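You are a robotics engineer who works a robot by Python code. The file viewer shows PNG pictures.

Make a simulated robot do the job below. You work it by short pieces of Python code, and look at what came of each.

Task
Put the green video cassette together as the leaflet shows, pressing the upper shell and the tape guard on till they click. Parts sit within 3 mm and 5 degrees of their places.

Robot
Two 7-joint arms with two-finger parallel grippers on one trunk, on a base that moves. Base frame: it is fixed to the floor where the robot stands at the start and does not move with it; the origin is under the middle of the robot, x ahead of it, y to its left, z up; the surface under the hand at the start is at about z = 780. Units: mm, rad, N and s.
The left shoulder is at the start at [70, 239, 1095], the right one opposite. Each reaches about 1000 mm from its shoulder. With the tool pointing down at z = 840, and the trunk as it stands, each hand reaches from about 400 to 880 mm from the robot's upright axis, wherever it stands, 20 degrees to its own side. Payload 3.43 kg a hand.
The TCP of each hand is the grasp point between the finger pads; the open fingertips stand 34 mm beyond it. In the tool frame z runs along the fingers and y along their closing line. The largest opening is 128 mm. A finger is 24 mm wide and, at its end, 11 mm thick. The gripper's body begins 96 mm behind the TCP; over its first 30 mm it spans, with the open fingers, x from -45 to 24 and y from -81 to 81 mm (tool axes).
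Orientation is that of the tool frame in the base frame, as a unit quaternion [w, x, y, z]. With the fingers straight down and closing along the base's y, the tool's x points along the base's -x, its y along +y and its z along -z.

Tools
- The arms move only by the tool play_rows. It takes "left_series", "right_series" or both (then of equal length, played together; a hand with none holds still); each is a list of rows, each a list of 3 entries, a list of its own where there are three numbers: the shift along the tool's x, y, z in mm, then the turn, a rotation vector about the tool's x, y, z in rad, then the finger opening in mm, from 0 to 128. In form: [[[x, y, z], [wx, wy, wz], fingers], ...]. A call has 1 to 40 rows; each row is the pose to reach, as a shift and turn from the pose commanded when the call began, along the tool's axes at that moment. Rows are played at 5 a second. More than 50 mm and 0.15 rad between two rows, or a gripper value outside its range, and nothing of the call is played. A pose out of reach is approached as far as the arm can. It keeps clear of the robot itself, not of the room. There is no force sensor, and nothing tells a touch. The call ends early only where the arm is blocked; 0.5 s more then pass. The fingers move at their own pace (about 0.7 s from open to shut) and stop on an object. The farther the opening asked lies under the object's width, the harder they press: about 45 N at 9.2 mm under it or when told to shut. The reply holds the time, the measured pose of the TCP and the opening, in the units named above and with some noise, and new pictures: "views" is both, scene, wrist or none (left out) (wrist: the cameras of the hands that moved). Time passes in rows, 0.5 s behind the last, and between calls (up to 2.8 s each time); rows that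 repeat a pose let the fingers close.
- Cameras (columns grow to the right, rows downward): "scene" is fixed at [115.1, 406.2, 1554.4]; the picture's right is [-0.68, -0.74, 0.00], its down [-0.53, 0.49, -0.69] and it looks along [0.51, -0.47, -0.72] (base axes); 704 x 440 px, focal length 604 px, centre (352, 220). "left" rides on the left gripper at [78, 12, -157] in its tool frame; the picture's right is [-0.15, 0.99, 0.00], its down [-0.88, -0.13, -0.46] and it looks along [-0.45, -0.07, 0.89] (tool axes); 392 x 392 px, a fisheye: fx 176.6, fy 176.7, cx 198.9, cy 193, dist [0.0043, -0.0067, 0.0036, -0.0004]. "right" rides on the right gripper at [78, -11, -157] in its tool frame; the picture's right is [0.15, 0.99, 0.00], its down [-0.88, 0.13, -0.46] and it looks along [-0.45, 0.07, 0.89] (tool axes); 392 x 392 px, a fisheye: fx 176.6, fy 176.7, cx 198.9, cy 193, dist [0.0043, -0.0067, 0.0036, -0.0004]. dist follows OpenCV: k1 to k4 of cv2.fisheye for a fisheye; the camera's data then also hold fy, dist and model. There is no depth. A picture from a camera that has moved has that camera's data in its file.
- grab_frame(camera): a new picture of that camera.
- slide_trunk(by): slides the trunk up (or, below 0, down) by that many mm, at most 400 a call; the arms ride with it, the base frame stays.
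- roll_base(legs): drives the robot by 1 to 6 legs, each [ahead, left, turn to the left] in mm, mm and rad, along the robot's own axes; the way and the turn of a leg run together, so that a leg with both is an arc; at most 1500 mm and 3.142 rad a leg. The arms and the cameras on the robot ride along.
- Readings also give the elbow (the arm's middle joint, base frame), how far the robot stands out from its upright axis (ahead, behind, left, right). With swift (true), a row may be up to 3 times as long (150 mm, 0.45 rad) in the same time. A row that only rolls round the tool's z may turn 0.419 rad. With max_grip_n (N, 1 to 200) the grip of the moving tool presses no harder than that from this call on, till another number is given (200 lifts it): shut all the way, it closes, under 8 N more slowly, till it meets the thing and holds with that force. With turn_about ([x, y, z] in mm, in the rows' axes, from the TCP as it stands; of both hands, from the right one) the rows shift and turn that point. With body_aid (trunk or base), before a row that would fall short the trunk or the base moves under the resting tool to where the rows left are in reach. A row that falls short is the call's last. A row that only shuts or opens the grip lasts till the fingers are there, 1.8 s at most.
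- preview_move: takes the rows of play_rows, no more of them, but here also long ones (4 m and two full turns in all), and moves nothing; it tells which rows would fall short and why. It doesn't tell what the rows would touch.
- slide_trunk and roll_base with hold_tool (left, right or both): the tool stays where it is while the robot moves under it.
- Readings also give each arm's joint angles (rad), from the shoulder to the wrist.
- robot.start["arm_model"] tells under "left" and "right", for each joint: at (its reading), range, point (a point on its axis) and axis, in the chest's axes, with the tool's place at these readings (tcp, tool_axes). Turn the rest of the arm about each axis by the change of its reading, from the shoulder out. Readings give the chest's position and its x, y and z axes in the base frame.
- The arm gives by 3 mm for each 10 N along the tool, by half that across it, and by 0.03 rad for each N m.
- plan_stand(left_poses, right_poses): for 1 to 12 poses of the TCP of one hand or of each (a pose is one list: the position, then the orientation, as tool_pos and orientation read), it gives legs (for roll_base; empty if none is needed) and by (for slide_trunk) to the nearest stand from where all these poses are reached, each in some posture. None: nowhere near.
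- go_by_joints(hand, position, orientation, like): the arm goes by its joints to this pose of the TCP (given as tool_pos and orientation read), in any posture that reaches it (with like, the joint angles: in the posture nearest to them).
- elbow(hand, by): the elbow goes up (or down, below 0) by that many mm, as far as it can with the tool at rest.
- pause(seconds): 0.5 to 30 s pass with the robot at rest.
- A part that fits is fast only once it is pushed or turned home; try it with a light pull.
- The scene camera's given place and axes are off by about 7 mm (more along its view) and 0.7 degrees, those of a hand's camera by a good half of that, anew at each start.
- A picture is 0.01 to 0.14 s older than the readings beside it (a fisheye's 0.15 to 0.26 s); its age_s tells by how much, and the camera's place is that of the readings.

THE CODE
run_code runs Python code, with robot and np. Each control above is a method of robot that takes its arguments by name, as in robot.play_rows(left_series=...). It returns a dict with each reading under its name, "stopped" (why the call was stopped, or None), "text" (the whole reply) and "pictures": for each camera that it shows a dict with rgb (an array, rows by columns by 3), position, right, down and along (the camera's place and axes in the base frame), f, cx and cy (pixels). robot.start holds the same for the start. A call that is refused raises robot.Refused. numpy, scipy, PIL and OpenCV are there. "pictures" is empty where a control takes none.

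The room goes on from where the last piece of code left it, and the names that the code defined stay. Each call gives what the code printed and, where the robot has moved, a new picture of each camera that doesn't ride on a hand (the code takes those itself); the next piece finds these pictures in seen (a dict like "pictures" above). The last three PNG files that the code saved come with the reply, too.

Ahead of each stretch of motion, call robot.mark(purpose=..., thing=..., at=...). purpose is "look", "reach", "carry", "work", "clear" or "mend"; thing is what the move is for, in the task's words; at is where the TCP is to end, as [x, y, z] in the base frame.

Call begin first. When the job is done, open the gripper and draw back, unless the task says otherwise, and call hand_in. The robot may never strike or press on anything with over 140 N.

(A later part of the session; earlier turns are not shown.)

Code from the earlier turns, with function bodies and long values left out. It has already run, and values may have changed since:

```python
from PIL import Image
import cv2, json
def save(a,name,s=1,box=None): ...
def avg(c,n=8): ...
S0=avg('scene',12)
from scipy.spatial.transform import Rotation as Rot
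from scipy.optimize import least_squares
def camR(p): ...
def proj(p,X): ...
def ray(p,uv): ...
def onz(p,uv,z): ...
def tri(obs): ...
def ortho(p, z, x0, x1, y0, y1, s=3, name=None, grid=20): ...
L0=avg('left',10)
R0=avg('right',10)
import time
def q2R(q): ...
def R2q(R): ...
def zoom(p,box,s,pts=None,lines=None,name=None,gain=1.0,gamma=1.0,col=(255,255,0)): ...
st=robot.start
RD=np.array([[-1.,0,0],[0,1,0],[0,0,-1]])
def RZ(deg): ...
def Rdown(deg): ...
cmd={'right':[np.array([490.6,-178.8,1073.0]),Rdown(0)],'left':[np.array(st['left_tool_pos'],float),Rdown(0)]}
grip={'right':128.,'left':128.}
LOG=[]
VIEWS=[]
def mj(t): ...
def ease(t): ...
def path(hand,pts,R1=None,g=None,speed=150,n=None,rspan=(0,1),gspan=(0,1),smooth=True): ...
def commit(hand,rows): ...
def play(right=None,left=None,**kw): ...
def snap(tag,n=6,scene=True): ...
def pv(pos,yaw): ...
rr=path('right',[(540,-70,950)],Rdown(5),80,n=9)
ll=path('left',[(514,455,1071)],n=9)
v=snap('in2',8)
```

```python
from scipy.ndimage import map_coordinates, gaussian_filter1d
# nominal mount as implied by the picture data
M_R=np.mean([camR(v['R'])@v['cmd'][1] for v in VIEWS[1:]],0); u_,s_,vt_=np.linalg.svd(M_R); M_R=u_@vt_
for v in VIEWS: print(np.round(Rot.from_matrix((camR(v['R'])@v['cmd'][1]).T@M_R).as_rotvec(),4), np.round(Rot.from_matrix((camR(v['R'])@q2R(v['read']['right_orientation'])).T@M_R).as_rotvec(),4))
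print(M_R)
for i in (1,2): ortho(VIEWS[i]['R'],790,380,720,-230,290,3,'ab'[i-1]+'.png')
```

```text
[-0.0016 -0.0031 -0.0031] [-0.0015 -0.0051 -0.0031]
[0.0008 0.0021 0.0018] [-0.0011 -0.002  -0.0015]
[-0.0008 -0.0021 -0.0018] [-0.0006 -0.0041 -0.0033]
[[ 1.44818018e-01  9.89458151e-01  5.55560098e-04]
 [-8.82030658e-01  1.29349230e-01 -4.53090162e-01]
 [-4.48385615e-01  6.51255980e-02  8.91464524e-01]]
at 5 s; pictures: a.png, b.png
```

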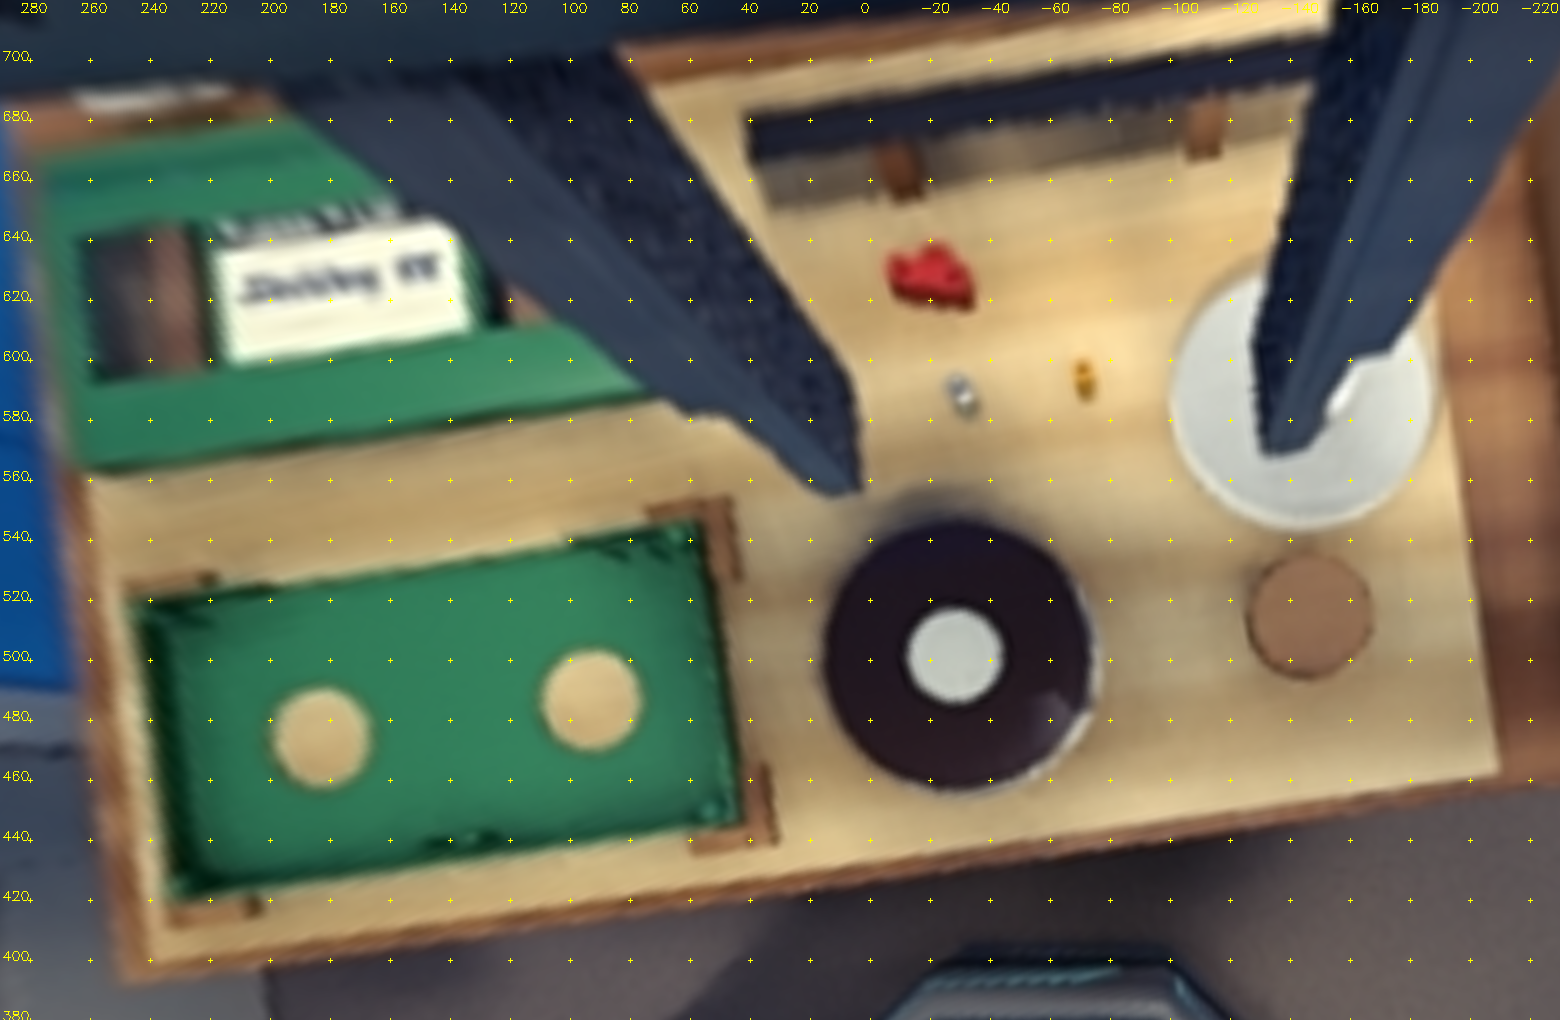

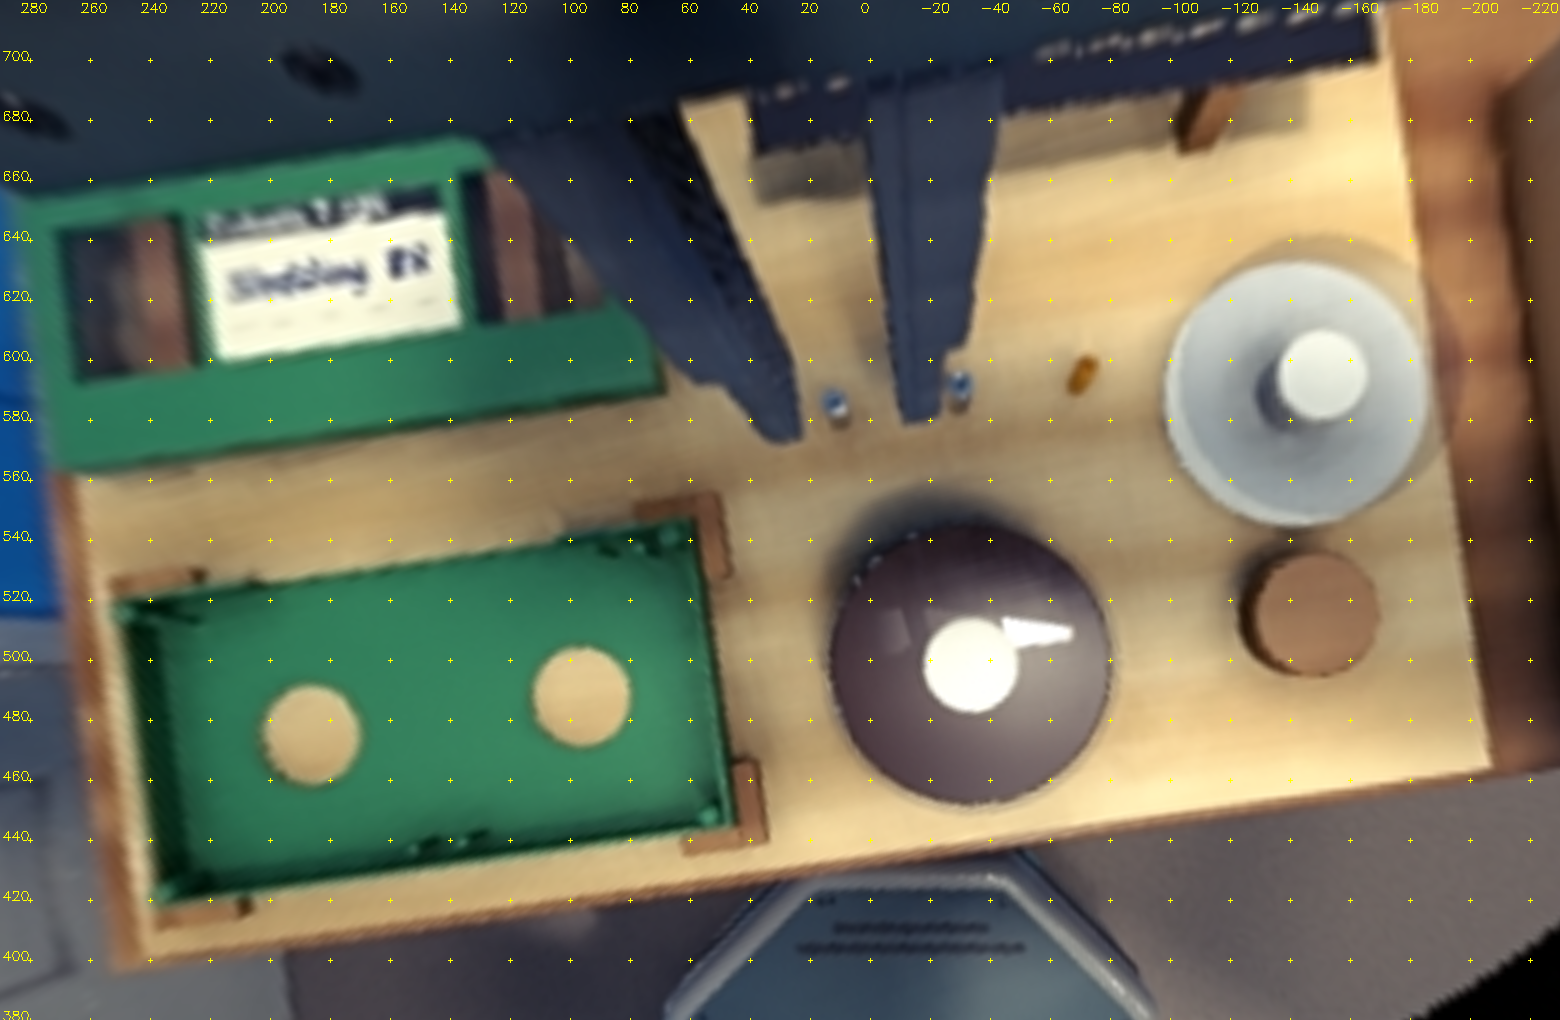

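```python
def withpose(p,pos,R):
    q=dict(p); q['position']=np.array(pos,float); q['right'],q['down'],q['along']=R; q['_R']=np.array(R); return q
_camR=camR
def camR(p): return p['_R'] if '_R' in p else _camR(p)
def bump(p,d):   # d: shift (world) and turn (world) of a camera
    return withpose(p,p['position']+d[:3],camR(p)@Rot.from_rotvec(d[3:6]).as_matrix().T)
def cpts(kind,q,t):
    if kind=='c': return np.stack([q[0]+q[3]*np.cos(t),q[1]+q[3]*np.sin(t),q[2]+0*t],-1)
    # line: q=(x,y,z,angle), t along
    return np.stack([q[0]+t*np.cos(q[3]),q[1]+t*np.sin(q[3]),q[2]+0*t],-1)
def edges(p,X,X2,w=2.5,minc=25,excl=None):
    uv=proj(p,X); tg=proj(p,X2)-uv; tg/=np.linalg.norm(tg,axis=1)[:,None]; n=np.stack([tg[:,1],-tg[:,0]],-1)
    H,W=p['rgb'].shape[:2]
    ok=(uv[:,0]>4)&(uv[:,0]<W-5)&(uv[:,1]>4)&(uv[:,1]<H-5)
    if p.get('model')=='fisheye': ok&=np.hypot(uv[:,0]-195.5,uv[:,1]-195.5)<188
    if p.get('mask') is not None: ok&=~p['mask'][np.clip(uv[:,1].round().astype(int),0,H-1),np.clip(uv[:,0].round().astype(int),0,W-1)]
    if ok.sum()<3: return ok&False,uv,n
    s=np.arange(-w-1.5,w+1.51,.1); G=uv[:,None]+s[None,:,None]*n[:,None]
    im=p['rgb'].astype(float)
    C=np.stack([map_coordinates(im[...,c],[G[...,1],G[...,0]],order=3,mode='nearest') for c in range(3)],-1)
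    d=np.median((C[:,-8:].mean(1)-C[:,:8].mean(1))[ok],0); d/=np.linalg.norm(d)+1e-9
    g=gaussian_filter1d(C@d,5,axis=1,order=1)*10
    m=np.abs(s)<=w; g2=np.where(m,g,-1e9); k=g2.argmax(1); gm=g2.max(1)
    ok&=(np.abs(s[k])<w-.15)&(gm>minc/2.5)&(gm>.45*np.median(gm[ok]))
    return ok,uv+s[k][:,None]*n,n
def fingermask(p,gap):
    # hand and fingers in the right hand's picture (tool-fixed)
    c=withpose(p,[78+3,-11,-157],M_R); m=np.zeros((392,392),np.uint8)
    for sg in (1,-1):
        for (z0,z1,th) in ((34,0,12),(4,-100,24)):
            P=np.array([[x,sg*(gap/2+y),z] for x in(-13,14) for y in(-1,th) for z in np.linspace(z0,z1,6)])
            cv2.fillConvexPoly(m,cv2.convexHull(proj(c,P).round().astype(np.int32)),1)
    cv2.fillPoly(m,[np.array([[0,392],[30,280],[62,232],[82,211],[130,219],[200,230],[315,236],[345,280],[392,392]])],1)
    return cv2.dilate(m,np.ones((9,9),np.uint8))>0
for v,g in zip(VIEWS,(128,80,26)): v['R']['mask']=fingermask(v['R'],g)
A0=np.radians(8.1); PI=np.pi
# rough triangulation of round landmarks from ortho positions at z=790
def t3(obs): return tri([(p,proj(p,np.array([x,y,790.]))) for p,x,y in obs])
Rv=[v['R'] for v in VIEWS]
print(t3([(Rv[0],503,-21),(Rv[1],501.5,-28.5),(Rv[2],498.5,-34),(L0,502,-63)]))
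print(t3([(Rv[0],592.5,-141),(Rv[2],595,-151),(L0,594,-164.5)]))
print(t3([(Rv[0],514,-142.5),(Rv[1],515,-147),(Rv[2],516,-149.5),(L0,517.5,-158)]))
print(t3([(Rv[0],599,213.5+1),(Rv[1],598,213),(Rv[2],599.5,217),(L0,599,189)]))
print(t3([(Rv[0],484.5,94),(Rv[1],486.5,93),(Rv[2],488,96),(L0,489,95.5)]))
print(t3([(Rv[0],471.5,185),(Rv[1],474,183),(Rv[2],475,186.5),(L0,476,187)]))
```

```text
(array([498.34524614, -33.24143848, 821.58741111]), [array([-0.2,  0.7]), array([0.6, 0.6]), array([-1.2, -0.9]), array([ 0.1, -0.7])])
(array([ 587.66269931, -142.47273278,  807.47320627]), [array([0. , 0.8]), array([-0.8, -0.5]), array([ 0.2, -0.6])])
(array([ 514.14790255, -144.23577872,  800.92549423]), [array([-0.4,  1. ]), array([0.3, 0.6]), array([-0.4, -0.9]), array([ 0.1, -0.8])])
(array([591.20743272, 195.9388629 , 809.97196654]), [array([-0.1,  0.2]), array([0.2, 0.8]), array([-0.5, -0.2]), array([-0. , -0.8])])
(array([487.11757545,  95.21729077, 788.30547771]), [array([-0.2,  0.8]), array([0.4, 0.4]), array([-0.7, -0.9]), array([ 0. , -0.7])])
(array([474.18773781, 186.63798215, 787.79316953]), [array([-0.3,  0.7]), array([0.5, 0.3]), array([-0.6, -0.7]), array([-0. , -0.7])])
at 5 s; pictures: none, as the robot has not moved
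```

```python
CV={ 'holeL':['c',np.array([474.2,186.6,789,16.5]),np.linspace(0,2*PI,40,endpoint=False)],
 'holeR':['c',np.array([487.1,95.2,789,16.5]),np.linspace(0,2*PI,40,endpoint=False)],
 'hubF':['c',np.array([498.3,-33.2,821.5,14]),np.linspace(0,2*PI,40,endpoint=False)],
 'tapeF':['c',np.array([498.3,-33.2,821,42]),np.linspace(0,2*PI,60,endpoint=False)],
 'hubE':['c',np.array([587.7,-142.5,807.5,13.5]),np.linspace(0,2*PI,40,endpoint=False)],
 'puck':['c',np.array([514.1,-144.2,801,20]),np.linspace(0,2*PI,40,endpoint=False)],
 'bnear':['l',np.array([434.5,0,789,A0-PI/2]),np.linspace(-235,198,80)],
 'bright':['l',np.array([465,-206.5,789,A0]),np.r_[np.linspace(8,65,16),np.linspace(180,205,6)]],
 'bleft':['l',np.array([400,244,789,A0]),np.linspace(8,135,25)],
 'labN':['l',np.array([591.2,196,810,A0-PI/2]),np.linspace(6,70,20)],
 'labL':['l',np.array([591.2,196,810,A0]),np.linspace(5,30,8)],
 'labR':['l',np.array([602,120.5,810,A0]),np.linspace(5,30,8)],
}
def fitcam_pts(p,X,uv,sp=7,sr=.012):
    f=lambda d:np.r_[(proj(bump(p,d),X)-uv).ravel()/.4,d[:3]/sp,d[3:]/sr]
    s=least_squares(f,np.zeros(6),x_scale=[1,1,1,.002,.002,.002]); print(np.round(s.x,4),np.round(s.fun[:-6],1)); return bump(p,s.x)
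Xs=np.array([CV[k][1][:3] for k in('holeL','holeR','hubF','hubE','puck')]+[[591.2,196,810],[465,-206.5,789]])
uvs=np.array([[815,1308],[1081,1040],[1434,647],[1482,291],[1678,454],[478,952],[1970,466]])/6+[150-.5,170-.5]
Sc=fitcam_pts(S0,Xs,uvs)
def overlay(p,box,s,name,keys=None,extra=None,**k):
    L=[proj(p,cpts(c[0],c[1],np.r_[c[2],c[2][:1]] if c[0]=='c' else c[2])) for kk,c in CV.items() if keys is None or kk in keys]
    if extra is not None: L+=[proj(p,e) for e in extra]
    return zoom(p,box,s,lines=L,name=name,**k)
overlay(Sc,(150,170,490,440),5,'a.png');overlay(Rv[2],(60,40,380,250),5,'b.png');overlay(Rv[1],(110,80,360,250),6,'c.png');
```

```text
[-1.07190e+00 -9.62400e+00 -1.15807e+01 -7.30000e-03  3.20000e-03
  1.03000e-02] [-0.3 -0.6  0.5 -0.1  0.9  1.1  2.4  0.5  1.4 -1.7 -0.9  0.9 -3.9 -0.1]
at 5 s; pictures: a.png, b.png, c.png
```

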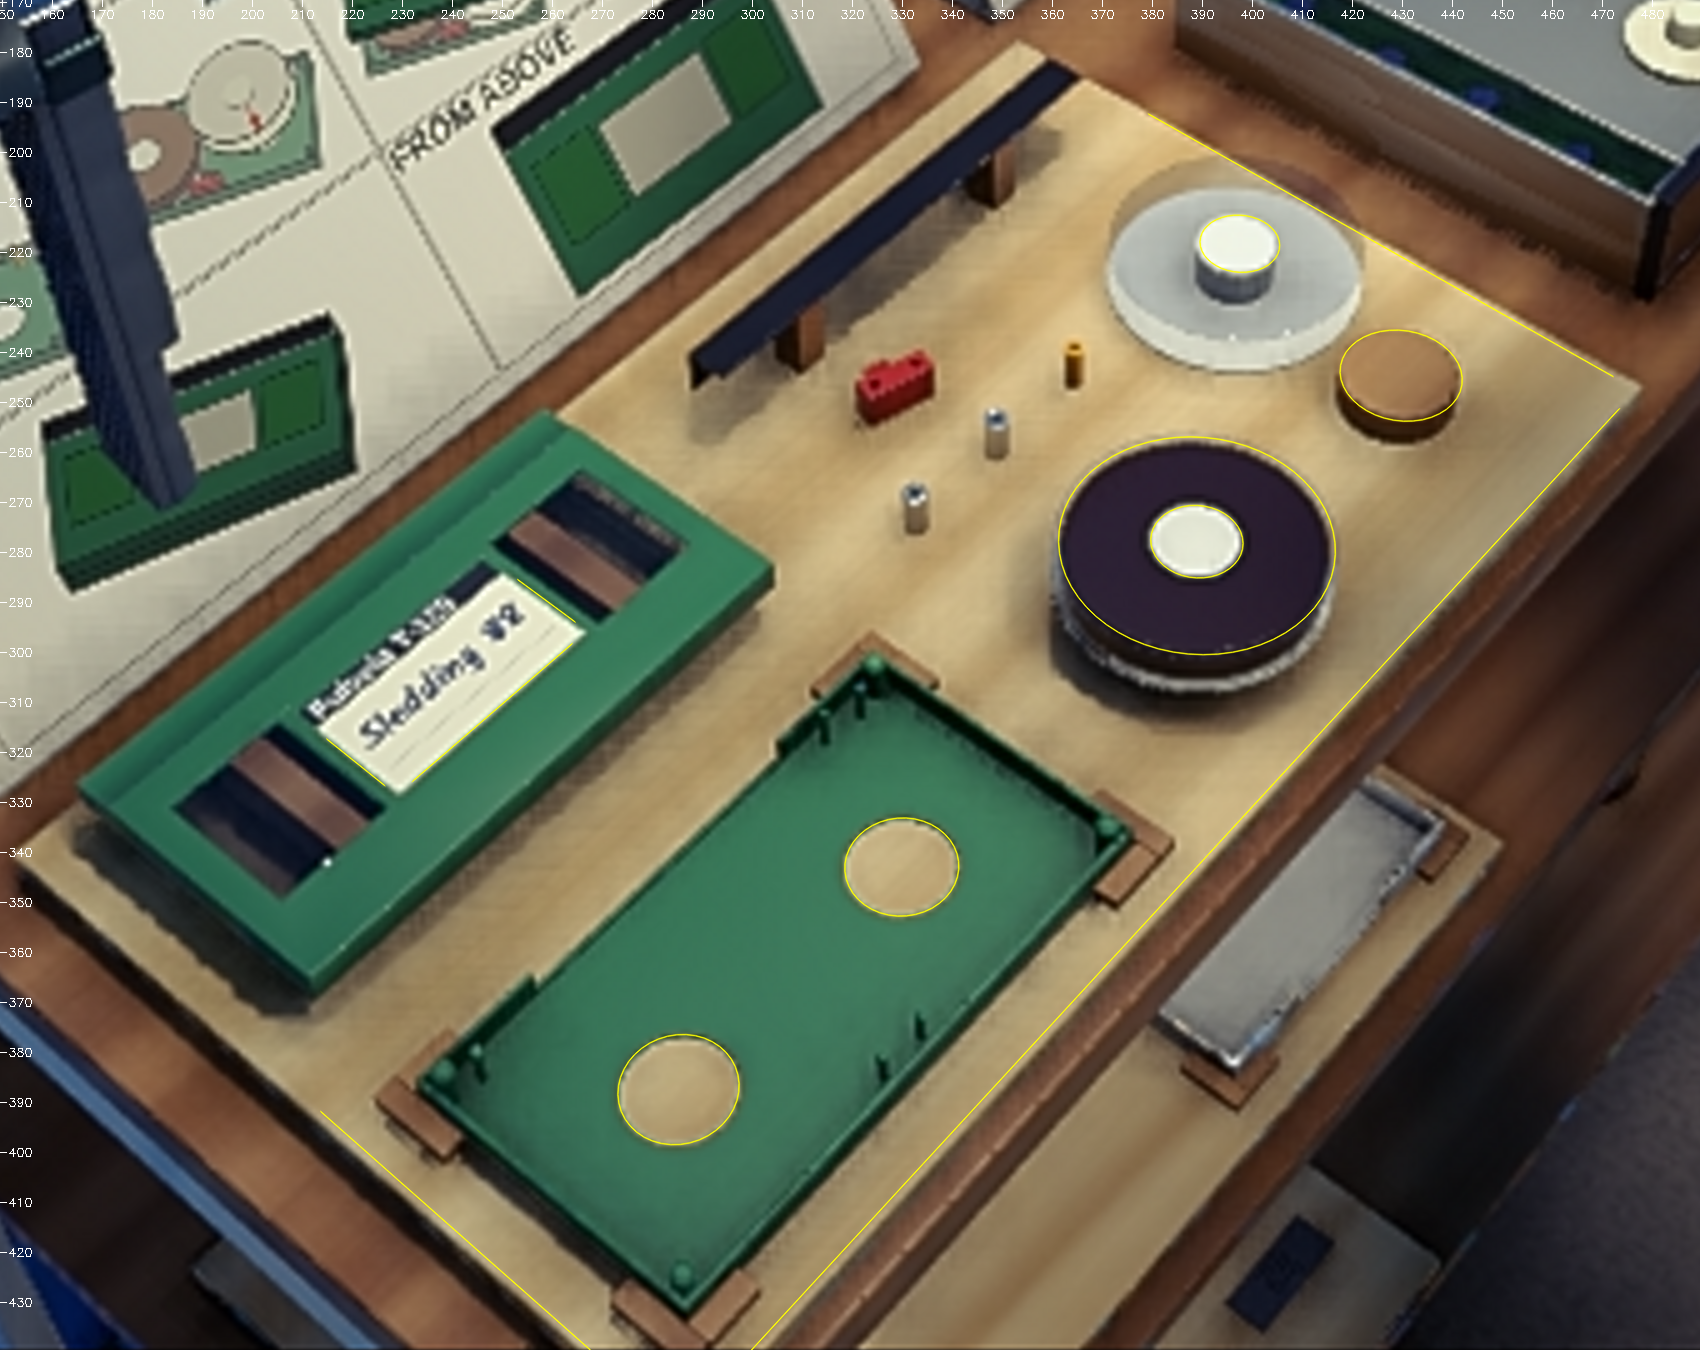

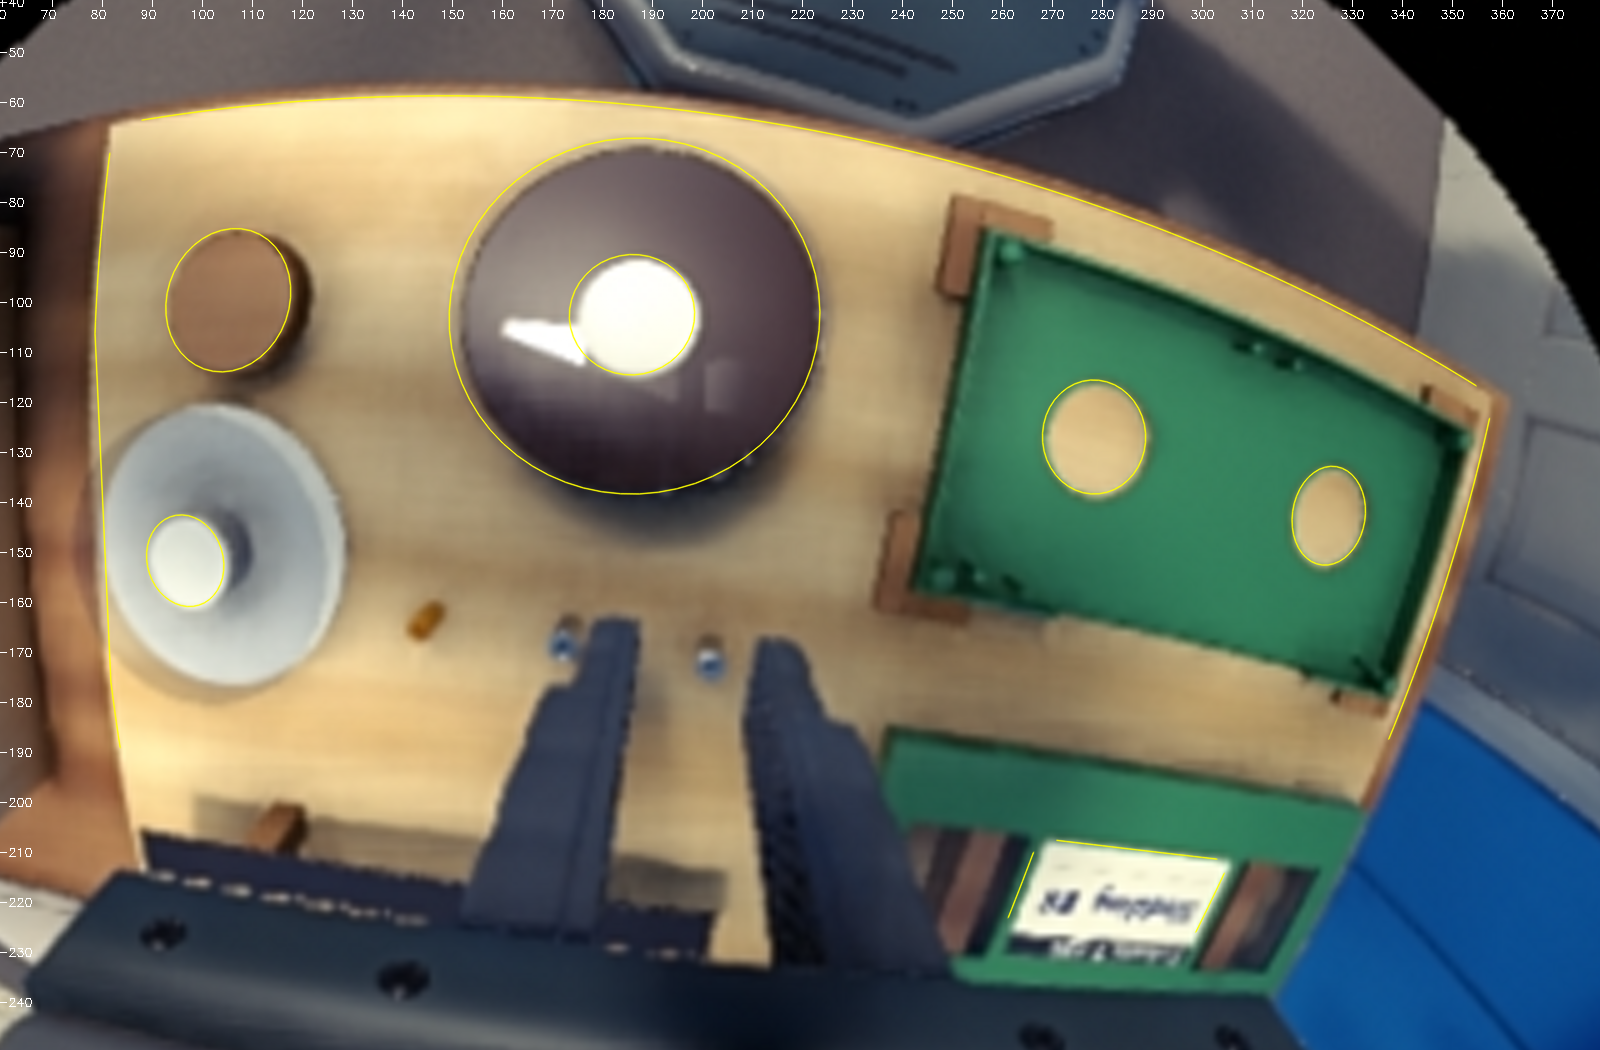

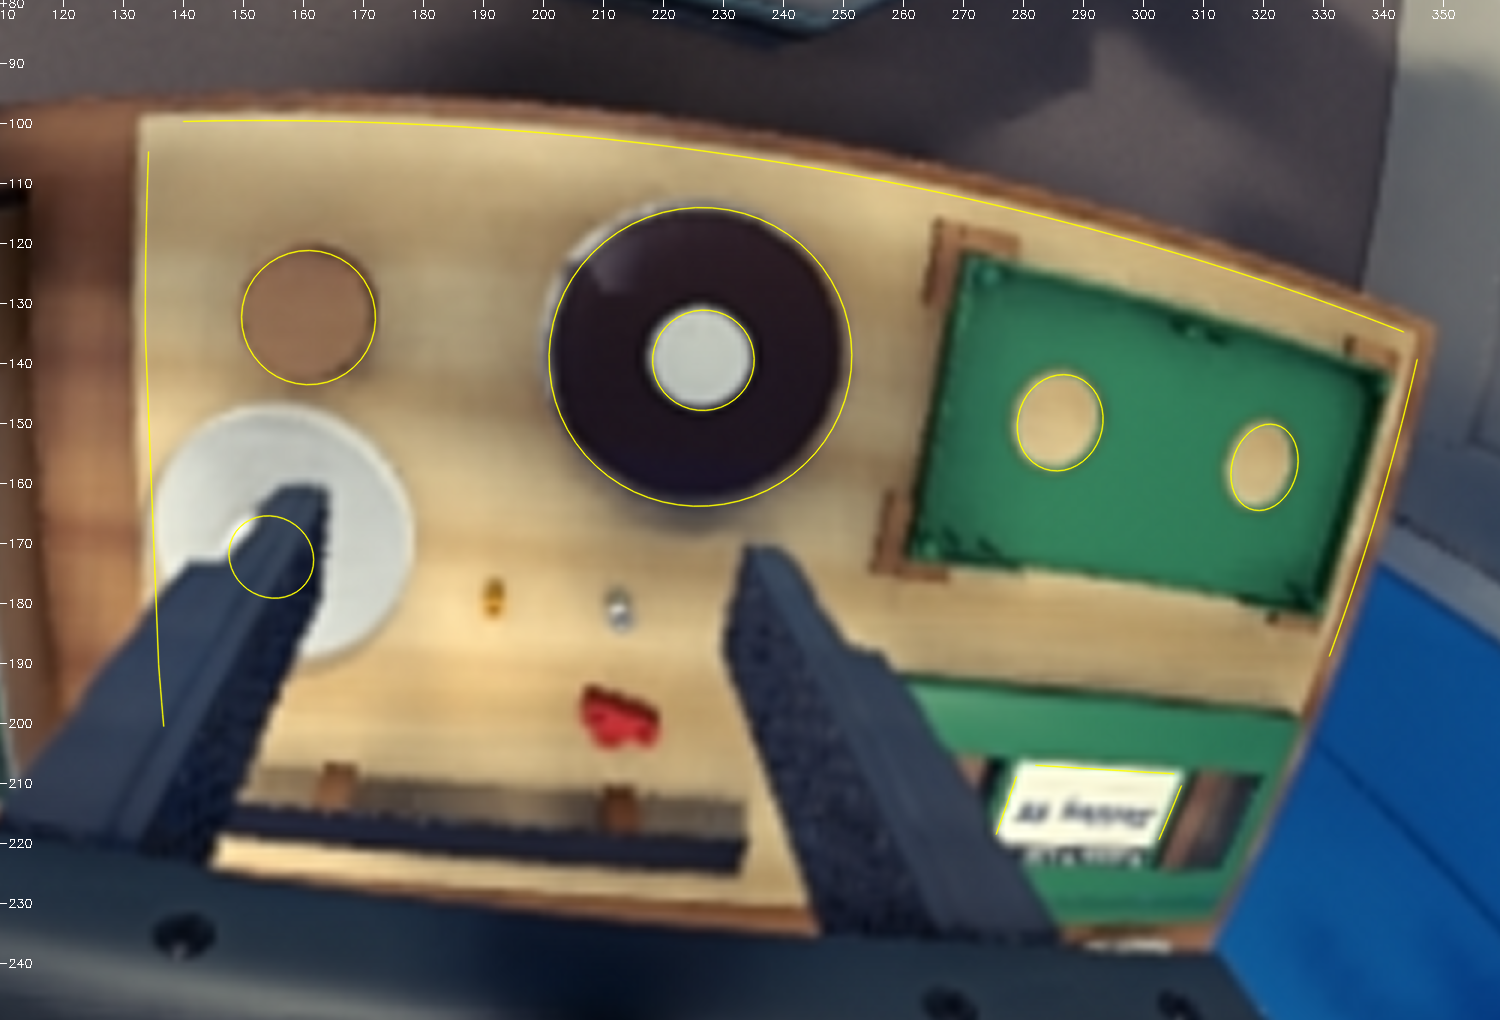

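```python
CV['tapeF'][1][3]=41; CV['labR'][1][1]=123
M_P=np.array([78.,-11,-157])
def mount(m): return M_P+m[:3], M_R@Rot.from_rotvec(m[3:6]).as_matrix().T
def toolof(p,m):
    mp,mr=mount(m); Rt=camR(p).T@mr; return p['position']-Rt@mp,Rt
def camof(p,T,Rt,m):
    mp,mr=mount(m); return withpose(p,T+Rt@mp,mr@Rt.T)
def toolcam(p,m): return withpose(p,*mount(m))
def tipsegs(g):
    S=[]
    for sg in (1,-1):
        if sg>0 or g>40: S.append((np.array([8,sg*g/2,34.]),np.array([-8,sg*g/2,34.])))
        S.append((np.array([12,sg*(g/2+2),34.]),np.array([12,sg*(g/2+7),34.])))
    return S
mnt=np.zeros(6); mnt[0]=3.5
GAPS=[128,80,26]
for i in range(3):
    c=toolcam(Rv[i],mnt)
    zoom(Rv[i],(120,145,275,205),10,lines=[proj(c,np.array(s)) for s in tipsegs(GAPS[i])],name='t%d.png'%i,gamma=.7)
Image.fromarray(np.vstack([np.array(Image.open('t%d.png'%i)) for i in range(3)])).save('a.png')
import os
for i in range(3): os.remove('t%d.png'%i)
```

```text
at 5 s; pictures: a.png
```

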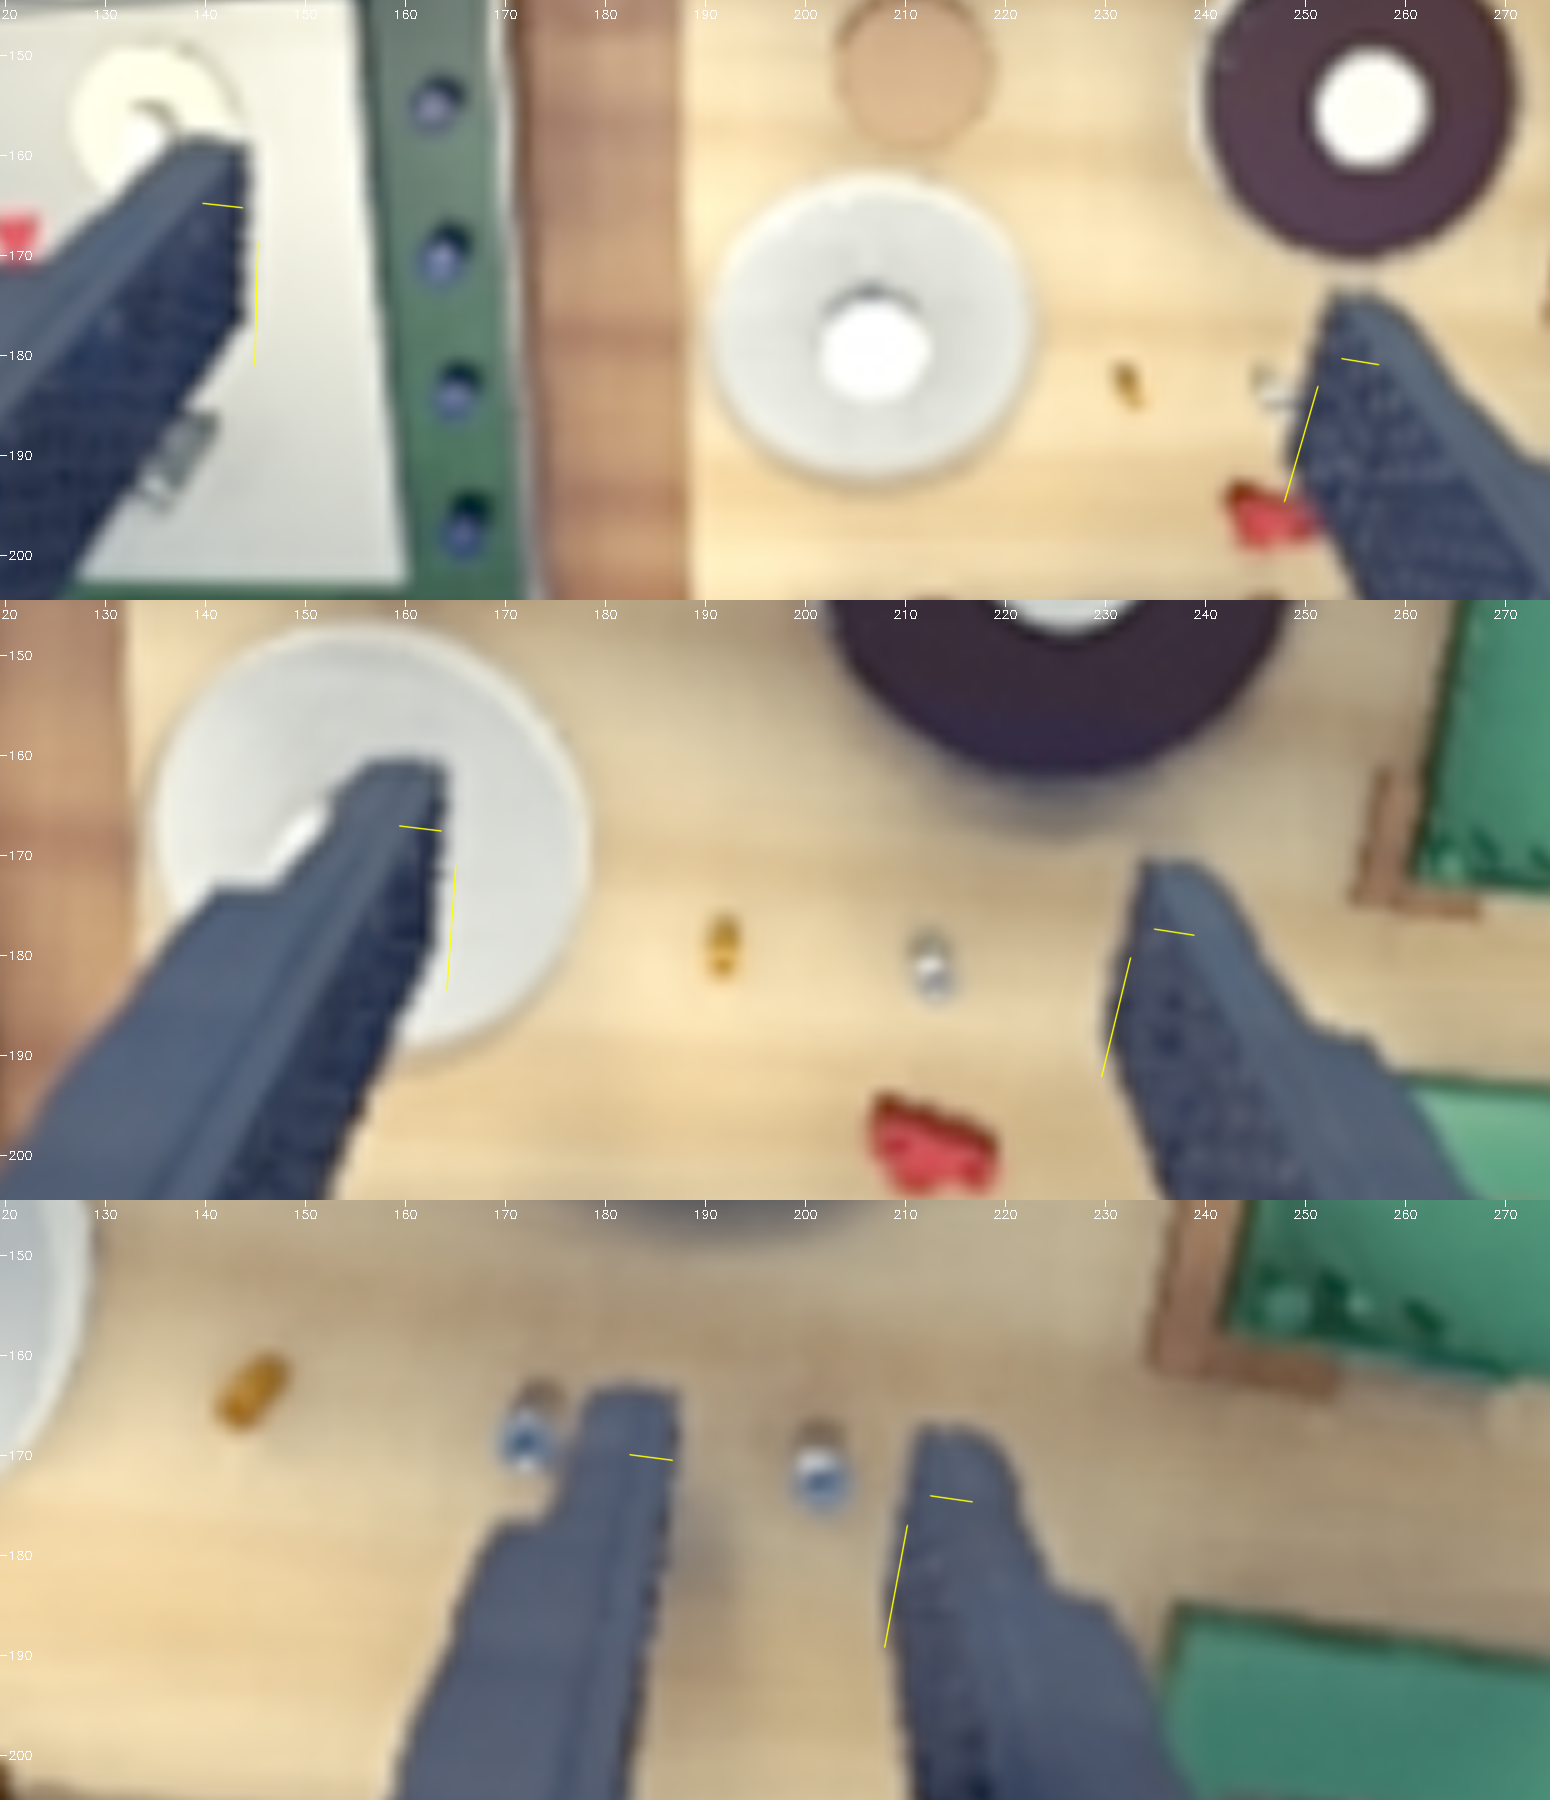

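```python
mnt=np.zeros(6); mnt[0]=-5
def fingermask(p,gap):
    c=toolcam(p,mnt); m=np.zeros((392,392),np.uint8)
    for sg in (1,-1):
        for (z0,z1,th) in ((34,0,12),(8,-100,24)):
            P=np.array([[x,sg*(gap/2+y),z] for x in(-13,14) for y in(-1,th) for z in np.linspace(z0,z1,6)])
            cv2.fillConvexPoly(m,cv2.convexHull(proj(c,P).round().astype(np.int32)),1)
    cv2.fillPoly(m,[np.array([[0,392],[30,280],[62,232],[82,211],[130,219],[200,230],[315,236],[345,280],[392,392]])],1)
    return cv2.dilate(m,np.ones((7,7),np.uint8))>0
for v,g in zip(VIEWS,GAPS):
    v['R']['mask']=fingermask(v['R'],g); v['gap']=g
    T,Rt=toolof(v['R'],np.zeros(6)); v['C']=camof(v['R'],T,Rt,mnt); v['use']=set(CV)
Lc=dict(L0); m=np.zeros((392,392),np.uint8); cv2.fillPoly(m,[np.array([[145,172],[153,195],[125,250],[70,260],[110,200]])],1); Lc['mask']=m>0
Sc['mask']=None
def sign_bright(p,uv,n):
    g=p['rgb'].astype(float).mean(2); f=lambda q:map_coordinates(g,[q[:,1],q[:,0]],order=1,mode='nearest')
    return np.sign(f(uv+1.5*n)-f(uv-1.5*n))
def collect(p,keys,w):
    O=[]
    for k in keys:
        kind,q,t=CV[k]
        ok,uv,n=edges(p,cpts(kind,q,t),cpts(kind,q,t+.01),w)
        if ok.sum()>=4: O.append((k,t[ok],uv[ok],n[ok],sign_bright(p,uv[ok],n[ok])))
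    return O
def tipobs(v,w):
    p=dict(toolcam(v['R'],mnt)); p['mask']=None; O=[]
    for a,b in tipsegs(v['gap']):
        t=np.linspace(0,1,8 if abs(a[0]-b[0])>1 else 4)[:,None]; X=a+(b-a)*t
        ok,uv,n=edges(p,X,X+(b-a)*.01,w)
        if ok.sum()>2: O.append((X[ok],uv[ok],n[ok],sign_bright(p,uv[ok],n[ok])))
    return O
def lie(Ra,Rb): return Rot.from_matrix(Ra@Rb.T).as_rotvec()
BIAS=np.zeros(3); COFF=np.zeros(6)
def BA(w=2.0,views=None,verbose=True):
    global mnt,Sc,Lc,BIAS,COFF
    vs=[v for v in VIEWS if 'C' in v and v.get('ba',True)] if views is None else views
    cams=[v['C'] for v in vs]+[Sc,Lc]; keys=list(CV)
    obs=[collect(v['C'],[k for k in keys if k in v['use']],w) for v in vs]+[collect(Sc,[k for k in keys if k not in NOS],w),collect(Lc,[k for k in keys if k not in NOS],w)]
    tips=[tipobs(v,w) if v.get('gap',0)>20 and v.get('tips',True) else [] for v in vs]
    nc=len(cams); q0=np.concatenate([CV[k][1] for k in keys]); oq=6*nc; om=oq+len(q0)
    def unpack(x):
        C=[bump(c,x[6*i:6*i+6]) for i,c in enumerate(cams)]
        Q={k:q0[4*j:4*j+4]+x[oq+4*j:oq+4*j+4] for j,k in enumerate(keys)}
        return C,Q,mnt+x[om:om+6],BIAS+x[om+6:om+9],COFF+x[om+9:om+15]
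    def f(x,rep=False):
        C,Q,m,b,co=unpack(x); E=[];Pr=[]
        for i,(c,O) in enumerate(zip(C,obs)):
            bi=b[0] if i<nc-2 else b[1] if i==nc-2 else b[2]; s=''
            for k,t,uv,n,sb in O:
                e=((uv-proj(c,cpts(CV[k][0],Q[k],t)))*n).sum(1)+bi*sb; E.append(e/.25*.6)
                if rep: s+=' %s %d:%.2f/%.2f'%(k,len(e),np.median(e),np.median(np.abs(e)))
            if rep: print(i,s)
        for i,v in enumerate(vs):
            c=toolcam(v['R'],m)
            for X,uv,n,sb in tips[i]:
                e=((uv-proj(c,X))*n).sum(1)+b[0]*sb; E.append(e/.25*.5)
                if rep: print('   tip',i,np.round(e.mean(),2),end='')
            T,Rt=toolof(C[i],m); Tp,Rp=toolof(v['R'],np.zeros(6)); rd=v['read']
            a=[(T-Tp)/.9,lie(Rt,Rp)/.003,(T-rd['right_tool_pos'])/.9,lie(Rt,q2R(rd['right_orientation']))/.003]
            if v['tag']!='start' and not v.get('contact'): a+=[(T-v['cmd'][0]-co[:3])/.6,(lie(Rt,v['cmd'][1])-co[3:])/.003]
            Pr+=a
            if rep: print('\n',v['tag'],'T',np.round(T,2),'-pic',np.round(T-Tp,1),np.round(lie(Rt,Rp)*1e3,1),'-read',np.round(T-rd['right_tool_pos'],1),np.round(lie(Rt,q2R(rd['right_orientation']))*1e3,1),'-cmd',np.round(T-v['cmd'][0],1),np.round(lie(Rt,v['cmd'][1])*1e3,1))
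        Pr+=[m[:3]/3.5,m[3:]/.006,(C[-2]['position']-S0['position'])/7,lie(camR(C[-2]).T,camR(S0).T)/.01,(C[-1]['position']-L0['position'])/4,lie(camR(C[-1]).T,camR(L0).T)/.007,b/.3,co[:3]/2,co[3:]/.01]
        for j,k in enumerate(keys):
            d=x[oq+4*j:oq+4*j+4]
            Pr.append(d/20 if CV[k][0]=='c' else np.r_[(d[0]*np.cos(Q[k][3])+d[1]*np.sin(Q[k][3]))/.1,d[:3]/20,d[3]/.05])
        Pr.append(extra_prior(Q,C))
        e=np.concatenate(E); e=np.sign(e)*np.sqrt(np.log1p(e**2))
        return np.concatenate([e]+Pr)
    sc=np.ones(om+15)
    for i in range(nc): sc[6*i+3:6*i+6]=.003
    for j,k in enumerate(keys):
        if CV[k][0]=='l': sc[oq+4*j+3]=.01
    sc[om+3:om+6]=.003; sc[om+12:]=.003
    s=least_squares(lambda y:f(y*sc),np.zeros(len(sc)),max_nfev=25); x=s.x*sc
    if verbose: f(x,True)
    C,Q,mnt,BIAS,COFF=unpack(x)
    for v,c in zip(vs,C): v['C']=c
    Sc,Lc=C[-2:]
    for k in keys: CV[k][1]=Q[k]
    if verbose:
        sd=np.sqrt(np.diag(np.linalg.inv(s.jac.T@s.jac)))*sc
        print('mnt',np.round(mnt,4),'sd',np.round(sd[om:om+6],4),'bias',np.round(BIAS,2),'coff',np.round(COFF,4))
        for j,k in enumerate(keys): print(k,np.round(Q[k],3),np.round(sd[oq+4*j:oq+4*j+3],2))
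        print('scene',Sc['position']-S0['position'],lie(camR(Sc).T,camR(S0).T))
NOS=set()
def extra_prior(Q,C):
    zb=Q['bnear'][2]
    return np.array([(Q['bright'][2]-zb)/.1,(Q['bleft'][2]-zb)/.1,(Q['holeL'][2]-Q['holeR'][2])/.1,(Q['holeL'][2]-zb-1)/.7,(Q['labL'][2]-Q['labN'][2])/.1,(Q['labR'][2]-Q['labN'][2])/.1,
      (Q['bright'][3]-Q['bnear'][3]-PI/2)/.0005,(Q['bleft'][3]-Q['bnear'][3]-PI/2)/.0005,(Q['labL'][3]-Q['labN'][3]-PI/2)/.001,(Q['labR'][3]-Q['labN'][3]-PI/2)/.001])
t0=time.time(); BA(3.0,verbose=False); BA(2.0,verbose=False); BA(1.5); print(time.time()-t0)
```

```text
0  holeL 40:0.18/0.18 holeR 40:0.16/0.16 hubF 40:0.06/0.06 tapeF 53:-0.27/0.27 hubE 40:0.06/0.08 puck 33:0.06/0.27 bnear 80:0.05/0.15 bright 22:0.06/0.06 bleft 21:-0.64/0.64 labN 12:0.07/0.07 labL 8:0.10/0.10
1  holeL 40:0.05/0.12 holeR 40:-0.03/0.05 hubF 40:-0.04/0.06 tapeF 57:0.03/0.14 puck 34:0.19/0.19 bnear 80:-0.04/0.06 bright 16:-0.04/0.06 bleft 22:-0.59/0.59 labN 15:0.08/0.11 labL 7:0.07/0.07
2  holeL 40:-0.04/0.15 holeR 40:-0.05/0.13 hubF 37:0.06/0.07 tapeF 49:0.06/0.15 hubE 40:-0.04/0.07 puck 36:-0.18/0.32 bnear 79:-0.08/0.15 bright 22:-0.05/0.10 bleft 24:-0.40/0.40 labN 20:0.05/0.06 labL 7:-0.07/0.07 labR 7:-0.06/0.06
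3  holeL 40:-0.06/0.15 holeR 40:-0.02/0.07 hubF 40:-0.03/0.08 tapeF 39:0.04/0.13 hubE 40:-0.04/0.13 puck 24:-0.29/0.38 bnear 74:0.06/0.16 bright 22:0.05/0.09 bleft 17:0.14/0.14 labN 20:-0.05/0.05 labL 7:-0.07/0.07 labR 8:0.29/0.29
4  holeL 40:-0.01/0.10 holeR 40:0.08/0.16 hubF 40:-0.03/0.06 tapeF 46:-0.05/0.08 hubE 33:0.03/0.14 puck 33:-0.16/0.26 bnear 55:0.03/0.08 bright 22:-0.03/0.10 bleft 25:0.07/0.09 labN 20:-0.10/0.14 labL 7:0.16/0.16 labR 7:-0.32/0.32
   tip 0 0.02   tip 0 -0.13   tip 0 0.13   tip 0 -0.14
 start T [ 491.51 -179.37 1072.39] -pic [ 0.6 -1.1 -1.4] [-1.1  2.9 -0.5] -read [ 0.2 -0.3  1.1] [ 0.5 -2.3  2.6] -cmd [ 0.9 -0.6 -0.6] [ 0.5 -0.3  2.6]
   tip 1 0.03   tip 1 0.0   tip 1 -0.17   tip 1 0.04
 in1 T [538.84 -69.26 949.79] -pic [-0.3  1.2 -0.3] [ 1.5  1.4 -0.8] -read [-0.1 -0.7  0.1] [ 2.8 -0.4  0.7] -cmd [-1.2  0.7 -0.2] [ 0.6  3.5 -2.5]
   tip 2 0.0   tip 2 0.2   tip 2 0.07
 in2 T [577.65   5.39 868.37] -pic [-0.5  0.2 -1. ] [-0.3  1.2 -3.1] -read [0.3 0.5 1.5] [ 0.9 -2.7  0.2] -cmd [-0.3 -0.6  0.4] [ 0.8 -0.7 -1.4]
mnt [-3.9357e+00 -1.2645e+00 -2.4020e+00 -1.3700e-02 -3.4000e-03  8.0000e-04] sd [0.4755 0.3845 0.5086 0.0016 0.0023 0.0021] bias [0.37 0.37 0.17] coff [-7.24e-01  6.21e-02  7.36e-02  7.00e-04  1.30e-03 -1.90e-03]
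holeL [478.831 193.454 789.07   15.643] [0.72 0.96 1.11]
holeR [491.537 101.174 789.005  15.741] [0.6  0.71 1.11]
hubF [502.342 -29.034 820.856  13.303] [0.49 0.45 1.04]
tapeF [502.615 -29.029 817.692  42.328] [0.5  0.46 1.07]
hubE [ 591.962 -139.005  805.888   12.973] [0.67 0.5  1.12]
puck [ 518.453 -140.387  796.595   22.539] [0.59 0.47 1.17]
bnear [ 4.37900e+02  4.74000e-01  7.85367e+02 -1.43300e+00] [0.53 0.12 1.13]
bright [ 4.64945e+02 -2.06100e+02  7.85378e+02  1.38000e-01] [0.13 0.61 1.13]
bleft [3.99085e+02 2.50564e+02 7.85195e+02 1.38000e-01] [0.19 1.14 1.14]
labN [597.487 196.857 813.236  -1.438] [0.87 0.15 1.07]
labL [5.90628e+02 2.00188e+02 8.13246e+02 1.32000e-01] [0.16 0.94 1.07]
labR [6.01543e+02 1.26353e+02 8.13216e+02 1.32000e-01] [0.14 0.77 1.08]
scene [-6.22433623 -7.71333043 -4.68715737] [ 0.00394685 -0.0069461   0.00471669]
53.870421409606934
at 5 s; pictures: none, as the robot has not moved
```

```python
GAM=2.2
def lin(p):
    return 255*(p['rgb'].astype(float)/255)**GAM
from scipy.ndimage import spline_filter
_cache={}
def coef(p):
    k=(id(p['rgb']),GAM)
    if k not in _cache:
        im=lin(p); _cache[k]=(p['rgb'],[spline_filter(im[...,c],3,mode='nearest') for c in range(3)])
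    return _cache[k][1]
def edges(p,X,X2,w=2.5,minc=8,excl=None):
    uv=proj(p,X); tg=proj(p,X2)-uv; tg/=np.linalg.norm(tg,axis=1)[:,None]; n=np.stack([tg[:,1],-tg[:,0]],-1)
    H,W=p['rgb'].shape[:2]
    ok=(uv[:,0]>4)&(uv[:,0]<W-5)&(uv[:,1]>4)&(uv[:,1]<H-5)
    if p.get('model')=='fisheye': ok&=np.hypot(uv[:,0]-195.5,uv[:,1]-195.5)<188
    if p.get('mask') is not None: ok&=~p['mask'][np.clip(uv[:,1].round().astype(int),0,H-1),np.clip(uv[:,0].round().astype(int),0,W-1)]
    if ok.sum()<3: return ok&False,uv,n
    s=np.arange(-w-1.5,w+1.51,.05); G=uv[:,None]+s[None,:,None]*n[:,None]
    C=np.stack([map_coordinates(cf,[G[...,1],G[...,0]],order=3,mode='nearest',prefilter=False) for cf in coef(p)],-1)
    d=np.median((C[:,-16:].mean(1)-C[:,:16].mean(1))[ok],0); d/=np.linalg.norm(d)+1e-9
    g=gaussian_filter1d(C@d,10,axis=1,order=1)*20
    m=np.abs(s)<=w; g2=np.where(m,g,-1e9); k=g2.argmax(1); gm=g2.max(1)
    ok&=(np.abs(s[k])<w-.1)&(gm>minc/2.5)&(gm>.35*np.median(gm[ok]))
    return ok,uv+s[k][:,None]*n,n
t0=time.time(); BA(1.5,verbose=False); BA(1.5); print(time.time()-t0)
overlay(Sc,(150,170,490,440),5,'a.png');overlay(VIEWS[2]['C'],(60,40,380,250),5,'b.png');
```

```text
0  holeL 40:0.22/0.22 holeR 40:0.10/0.10 hubF 40:0.10/0.10 tapeF 53:-0.35/0.35 hubE 40:-0.05/0.10 puck 36:-0.02/0.26 bnear 80:0.05/0.15 bright 22:0.05/0.05 bleft 23:-0.56/0.56 labN 12:0.02/0.02 labL 8:0.20/0.20
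1  holeL 40:0.05/0.10 holeR 40:-0.00/0.10 hubF 40:0.05/0.10 tapeF 51:-0.09/0.16 puck 34:0.03/0.21 bnear 80:-0.02/0.09 bright 16:-0.02/0.05 bleft 24:-0.40/0.40 labN 14:0.14/0.14 labL 7:0.05/0.05
2  holeL 40:-0.06/0.15 holeR 40:-0.03/0.09 hubF 37:-0.04/0.09 tapeF 44:0.16/0.20 hubE 40:0.00/0.10 puck 26:0.05/0.23 bnear 80:-0.10/0.15 bright 22:-0.06/0.14 bleft 24:-0.20/0.25 labN 20:0.05/0.09 labL 7:-0.05/0.05 labR 7:-0.21/0.21
3  holeL 40:-0.05/0.15 holeR 40:-0.04/0.09 hubF 40:-0.05/0.10 tapeF 39:0.04/0.21 hubE 40:0.01/0.10 puck 24:-0.17/0.25 bnear 75:0.15/0.20 bright 22:0.09/0.14 bleft 17:0.20/0.20 labN 20:-0.05/0.05 labL 8:-0.07/0.07 labR 8:0.15/0.18
4  holeL 40:-0.00/0.12 holeR 40:0.07/0.14 hubF 40:0.03/0.07 tapeF 45:-0.13/0.18 hubE 33:0.03/0.14 puck 29:-0.06/0.16 bnear 74:0.03/0.05 bright 22:-0.07/0.08 bleft 25:0.06/0.09 labN 20:-0.12/0.12 labL 7:-0.03/0.07 labR 8:-0.02/0.05
   tip 0 0.04   tip 0 -0.12   tip 0 0.17   tip 0 -0.09
 start T [ 491.49 -179.45 1072.23] -pic [ 0.5 -1.1 -1.5] [-0.7  2.9 -0.9] -read [ 0.2 -0.3  0.9] [ 0.8 -2.3  2.1] -cmd [ 0.9 -0.6 -0.8] [ 0.8 -0.3  2.1]
   tip 1 -0.02   tip 1 -0.13   tip 1 -0.17   tip 1 -0.02
 in1 T [538.88 -69.34 949.81] -pic [-0.3  1.1 -0.3] [ 1.9  1.3 -0.6] -read [-0.  -0.7  0.1] [ 3.1 -0.6  0.8] -cmd [-1.1  0.7 -0.2] [ 1.   3.3 -2.4]
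   tip 2 -0.0   tip 2 0.14   tip 2 0.0
 in2 T [577.65   5.55 868.49] -pic [-0.5  0.4 -0.9] [-0.7  1.3 -3.2] -read [0.3 0.6 1.6] [ 0.4 -2.7  0.2] -cmd [-0.3 -0.5  0.5] [ 0.3 -0.7 -1.4]
mnt [-3.7756e+00 -1.4524e+00 -2.8318e+00 -1.4600e-02 -3.4000e-03  7.0000e-04] sd [0.4763 0.3846 0.5158 0.0016 0.0023 0.0021] bias [ 0.1   0.21 -0.01] coff [-7.021e-01  9.890e-02  1.414e-01  6.000e-04  1.300e-03 -1.800e-03]
holeL [478.652 193.633 789.679  15.772] [0.72 0.96 1.11]
holeR [491.351 101.334 789.611  15.841] [0.6  0.72 1.11]
hubF [502.158 -28.951 821.364  13.288] [0.49 0.45 1.05]
tapeF [502.577 -28.798 818.118  42.437] [0.5  0.46 1.07]
hubE [ 591.788 -138.902  806.636   13.256] [0.67 0.5  1.12]
puck [ 518.053 -140.227  798.002   21.851] [0.59 0.47 1.17]
bnear [ 4.37487e+02  4.16000e-01  7.86088e+02 -1.43200e+00] [0.53 0.12 1.14]
bright [ 4.64948e+02 -2.06117e+02  7.86100e+02  1.38000e-01] [0.13 0.61 1.14]
bleft [3.99071e+02 2.50666e+02 7.85896e+02 1.38000e-01] [0.19 1.14 1.14]
labN [597.247 196.825 813.749  -1.436] [0.88 0.15 1.07]
labL [5.90615e+02 2.00285e+02 8.13767e+02 1.35000e-01] [0.16 0.94 1.07]
labR [6.01516e+02 1.26552e+02 8.13722e+02 1.35000e-01] [0.14 0.77 1.07]
scene [-7.17634119 -8.17481238 -3.6624632 ] [ 0.00471087 -0.00742733  0.0051924 ]
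18.71433186531067
at 5 s; pictures: a.png, b.png
```

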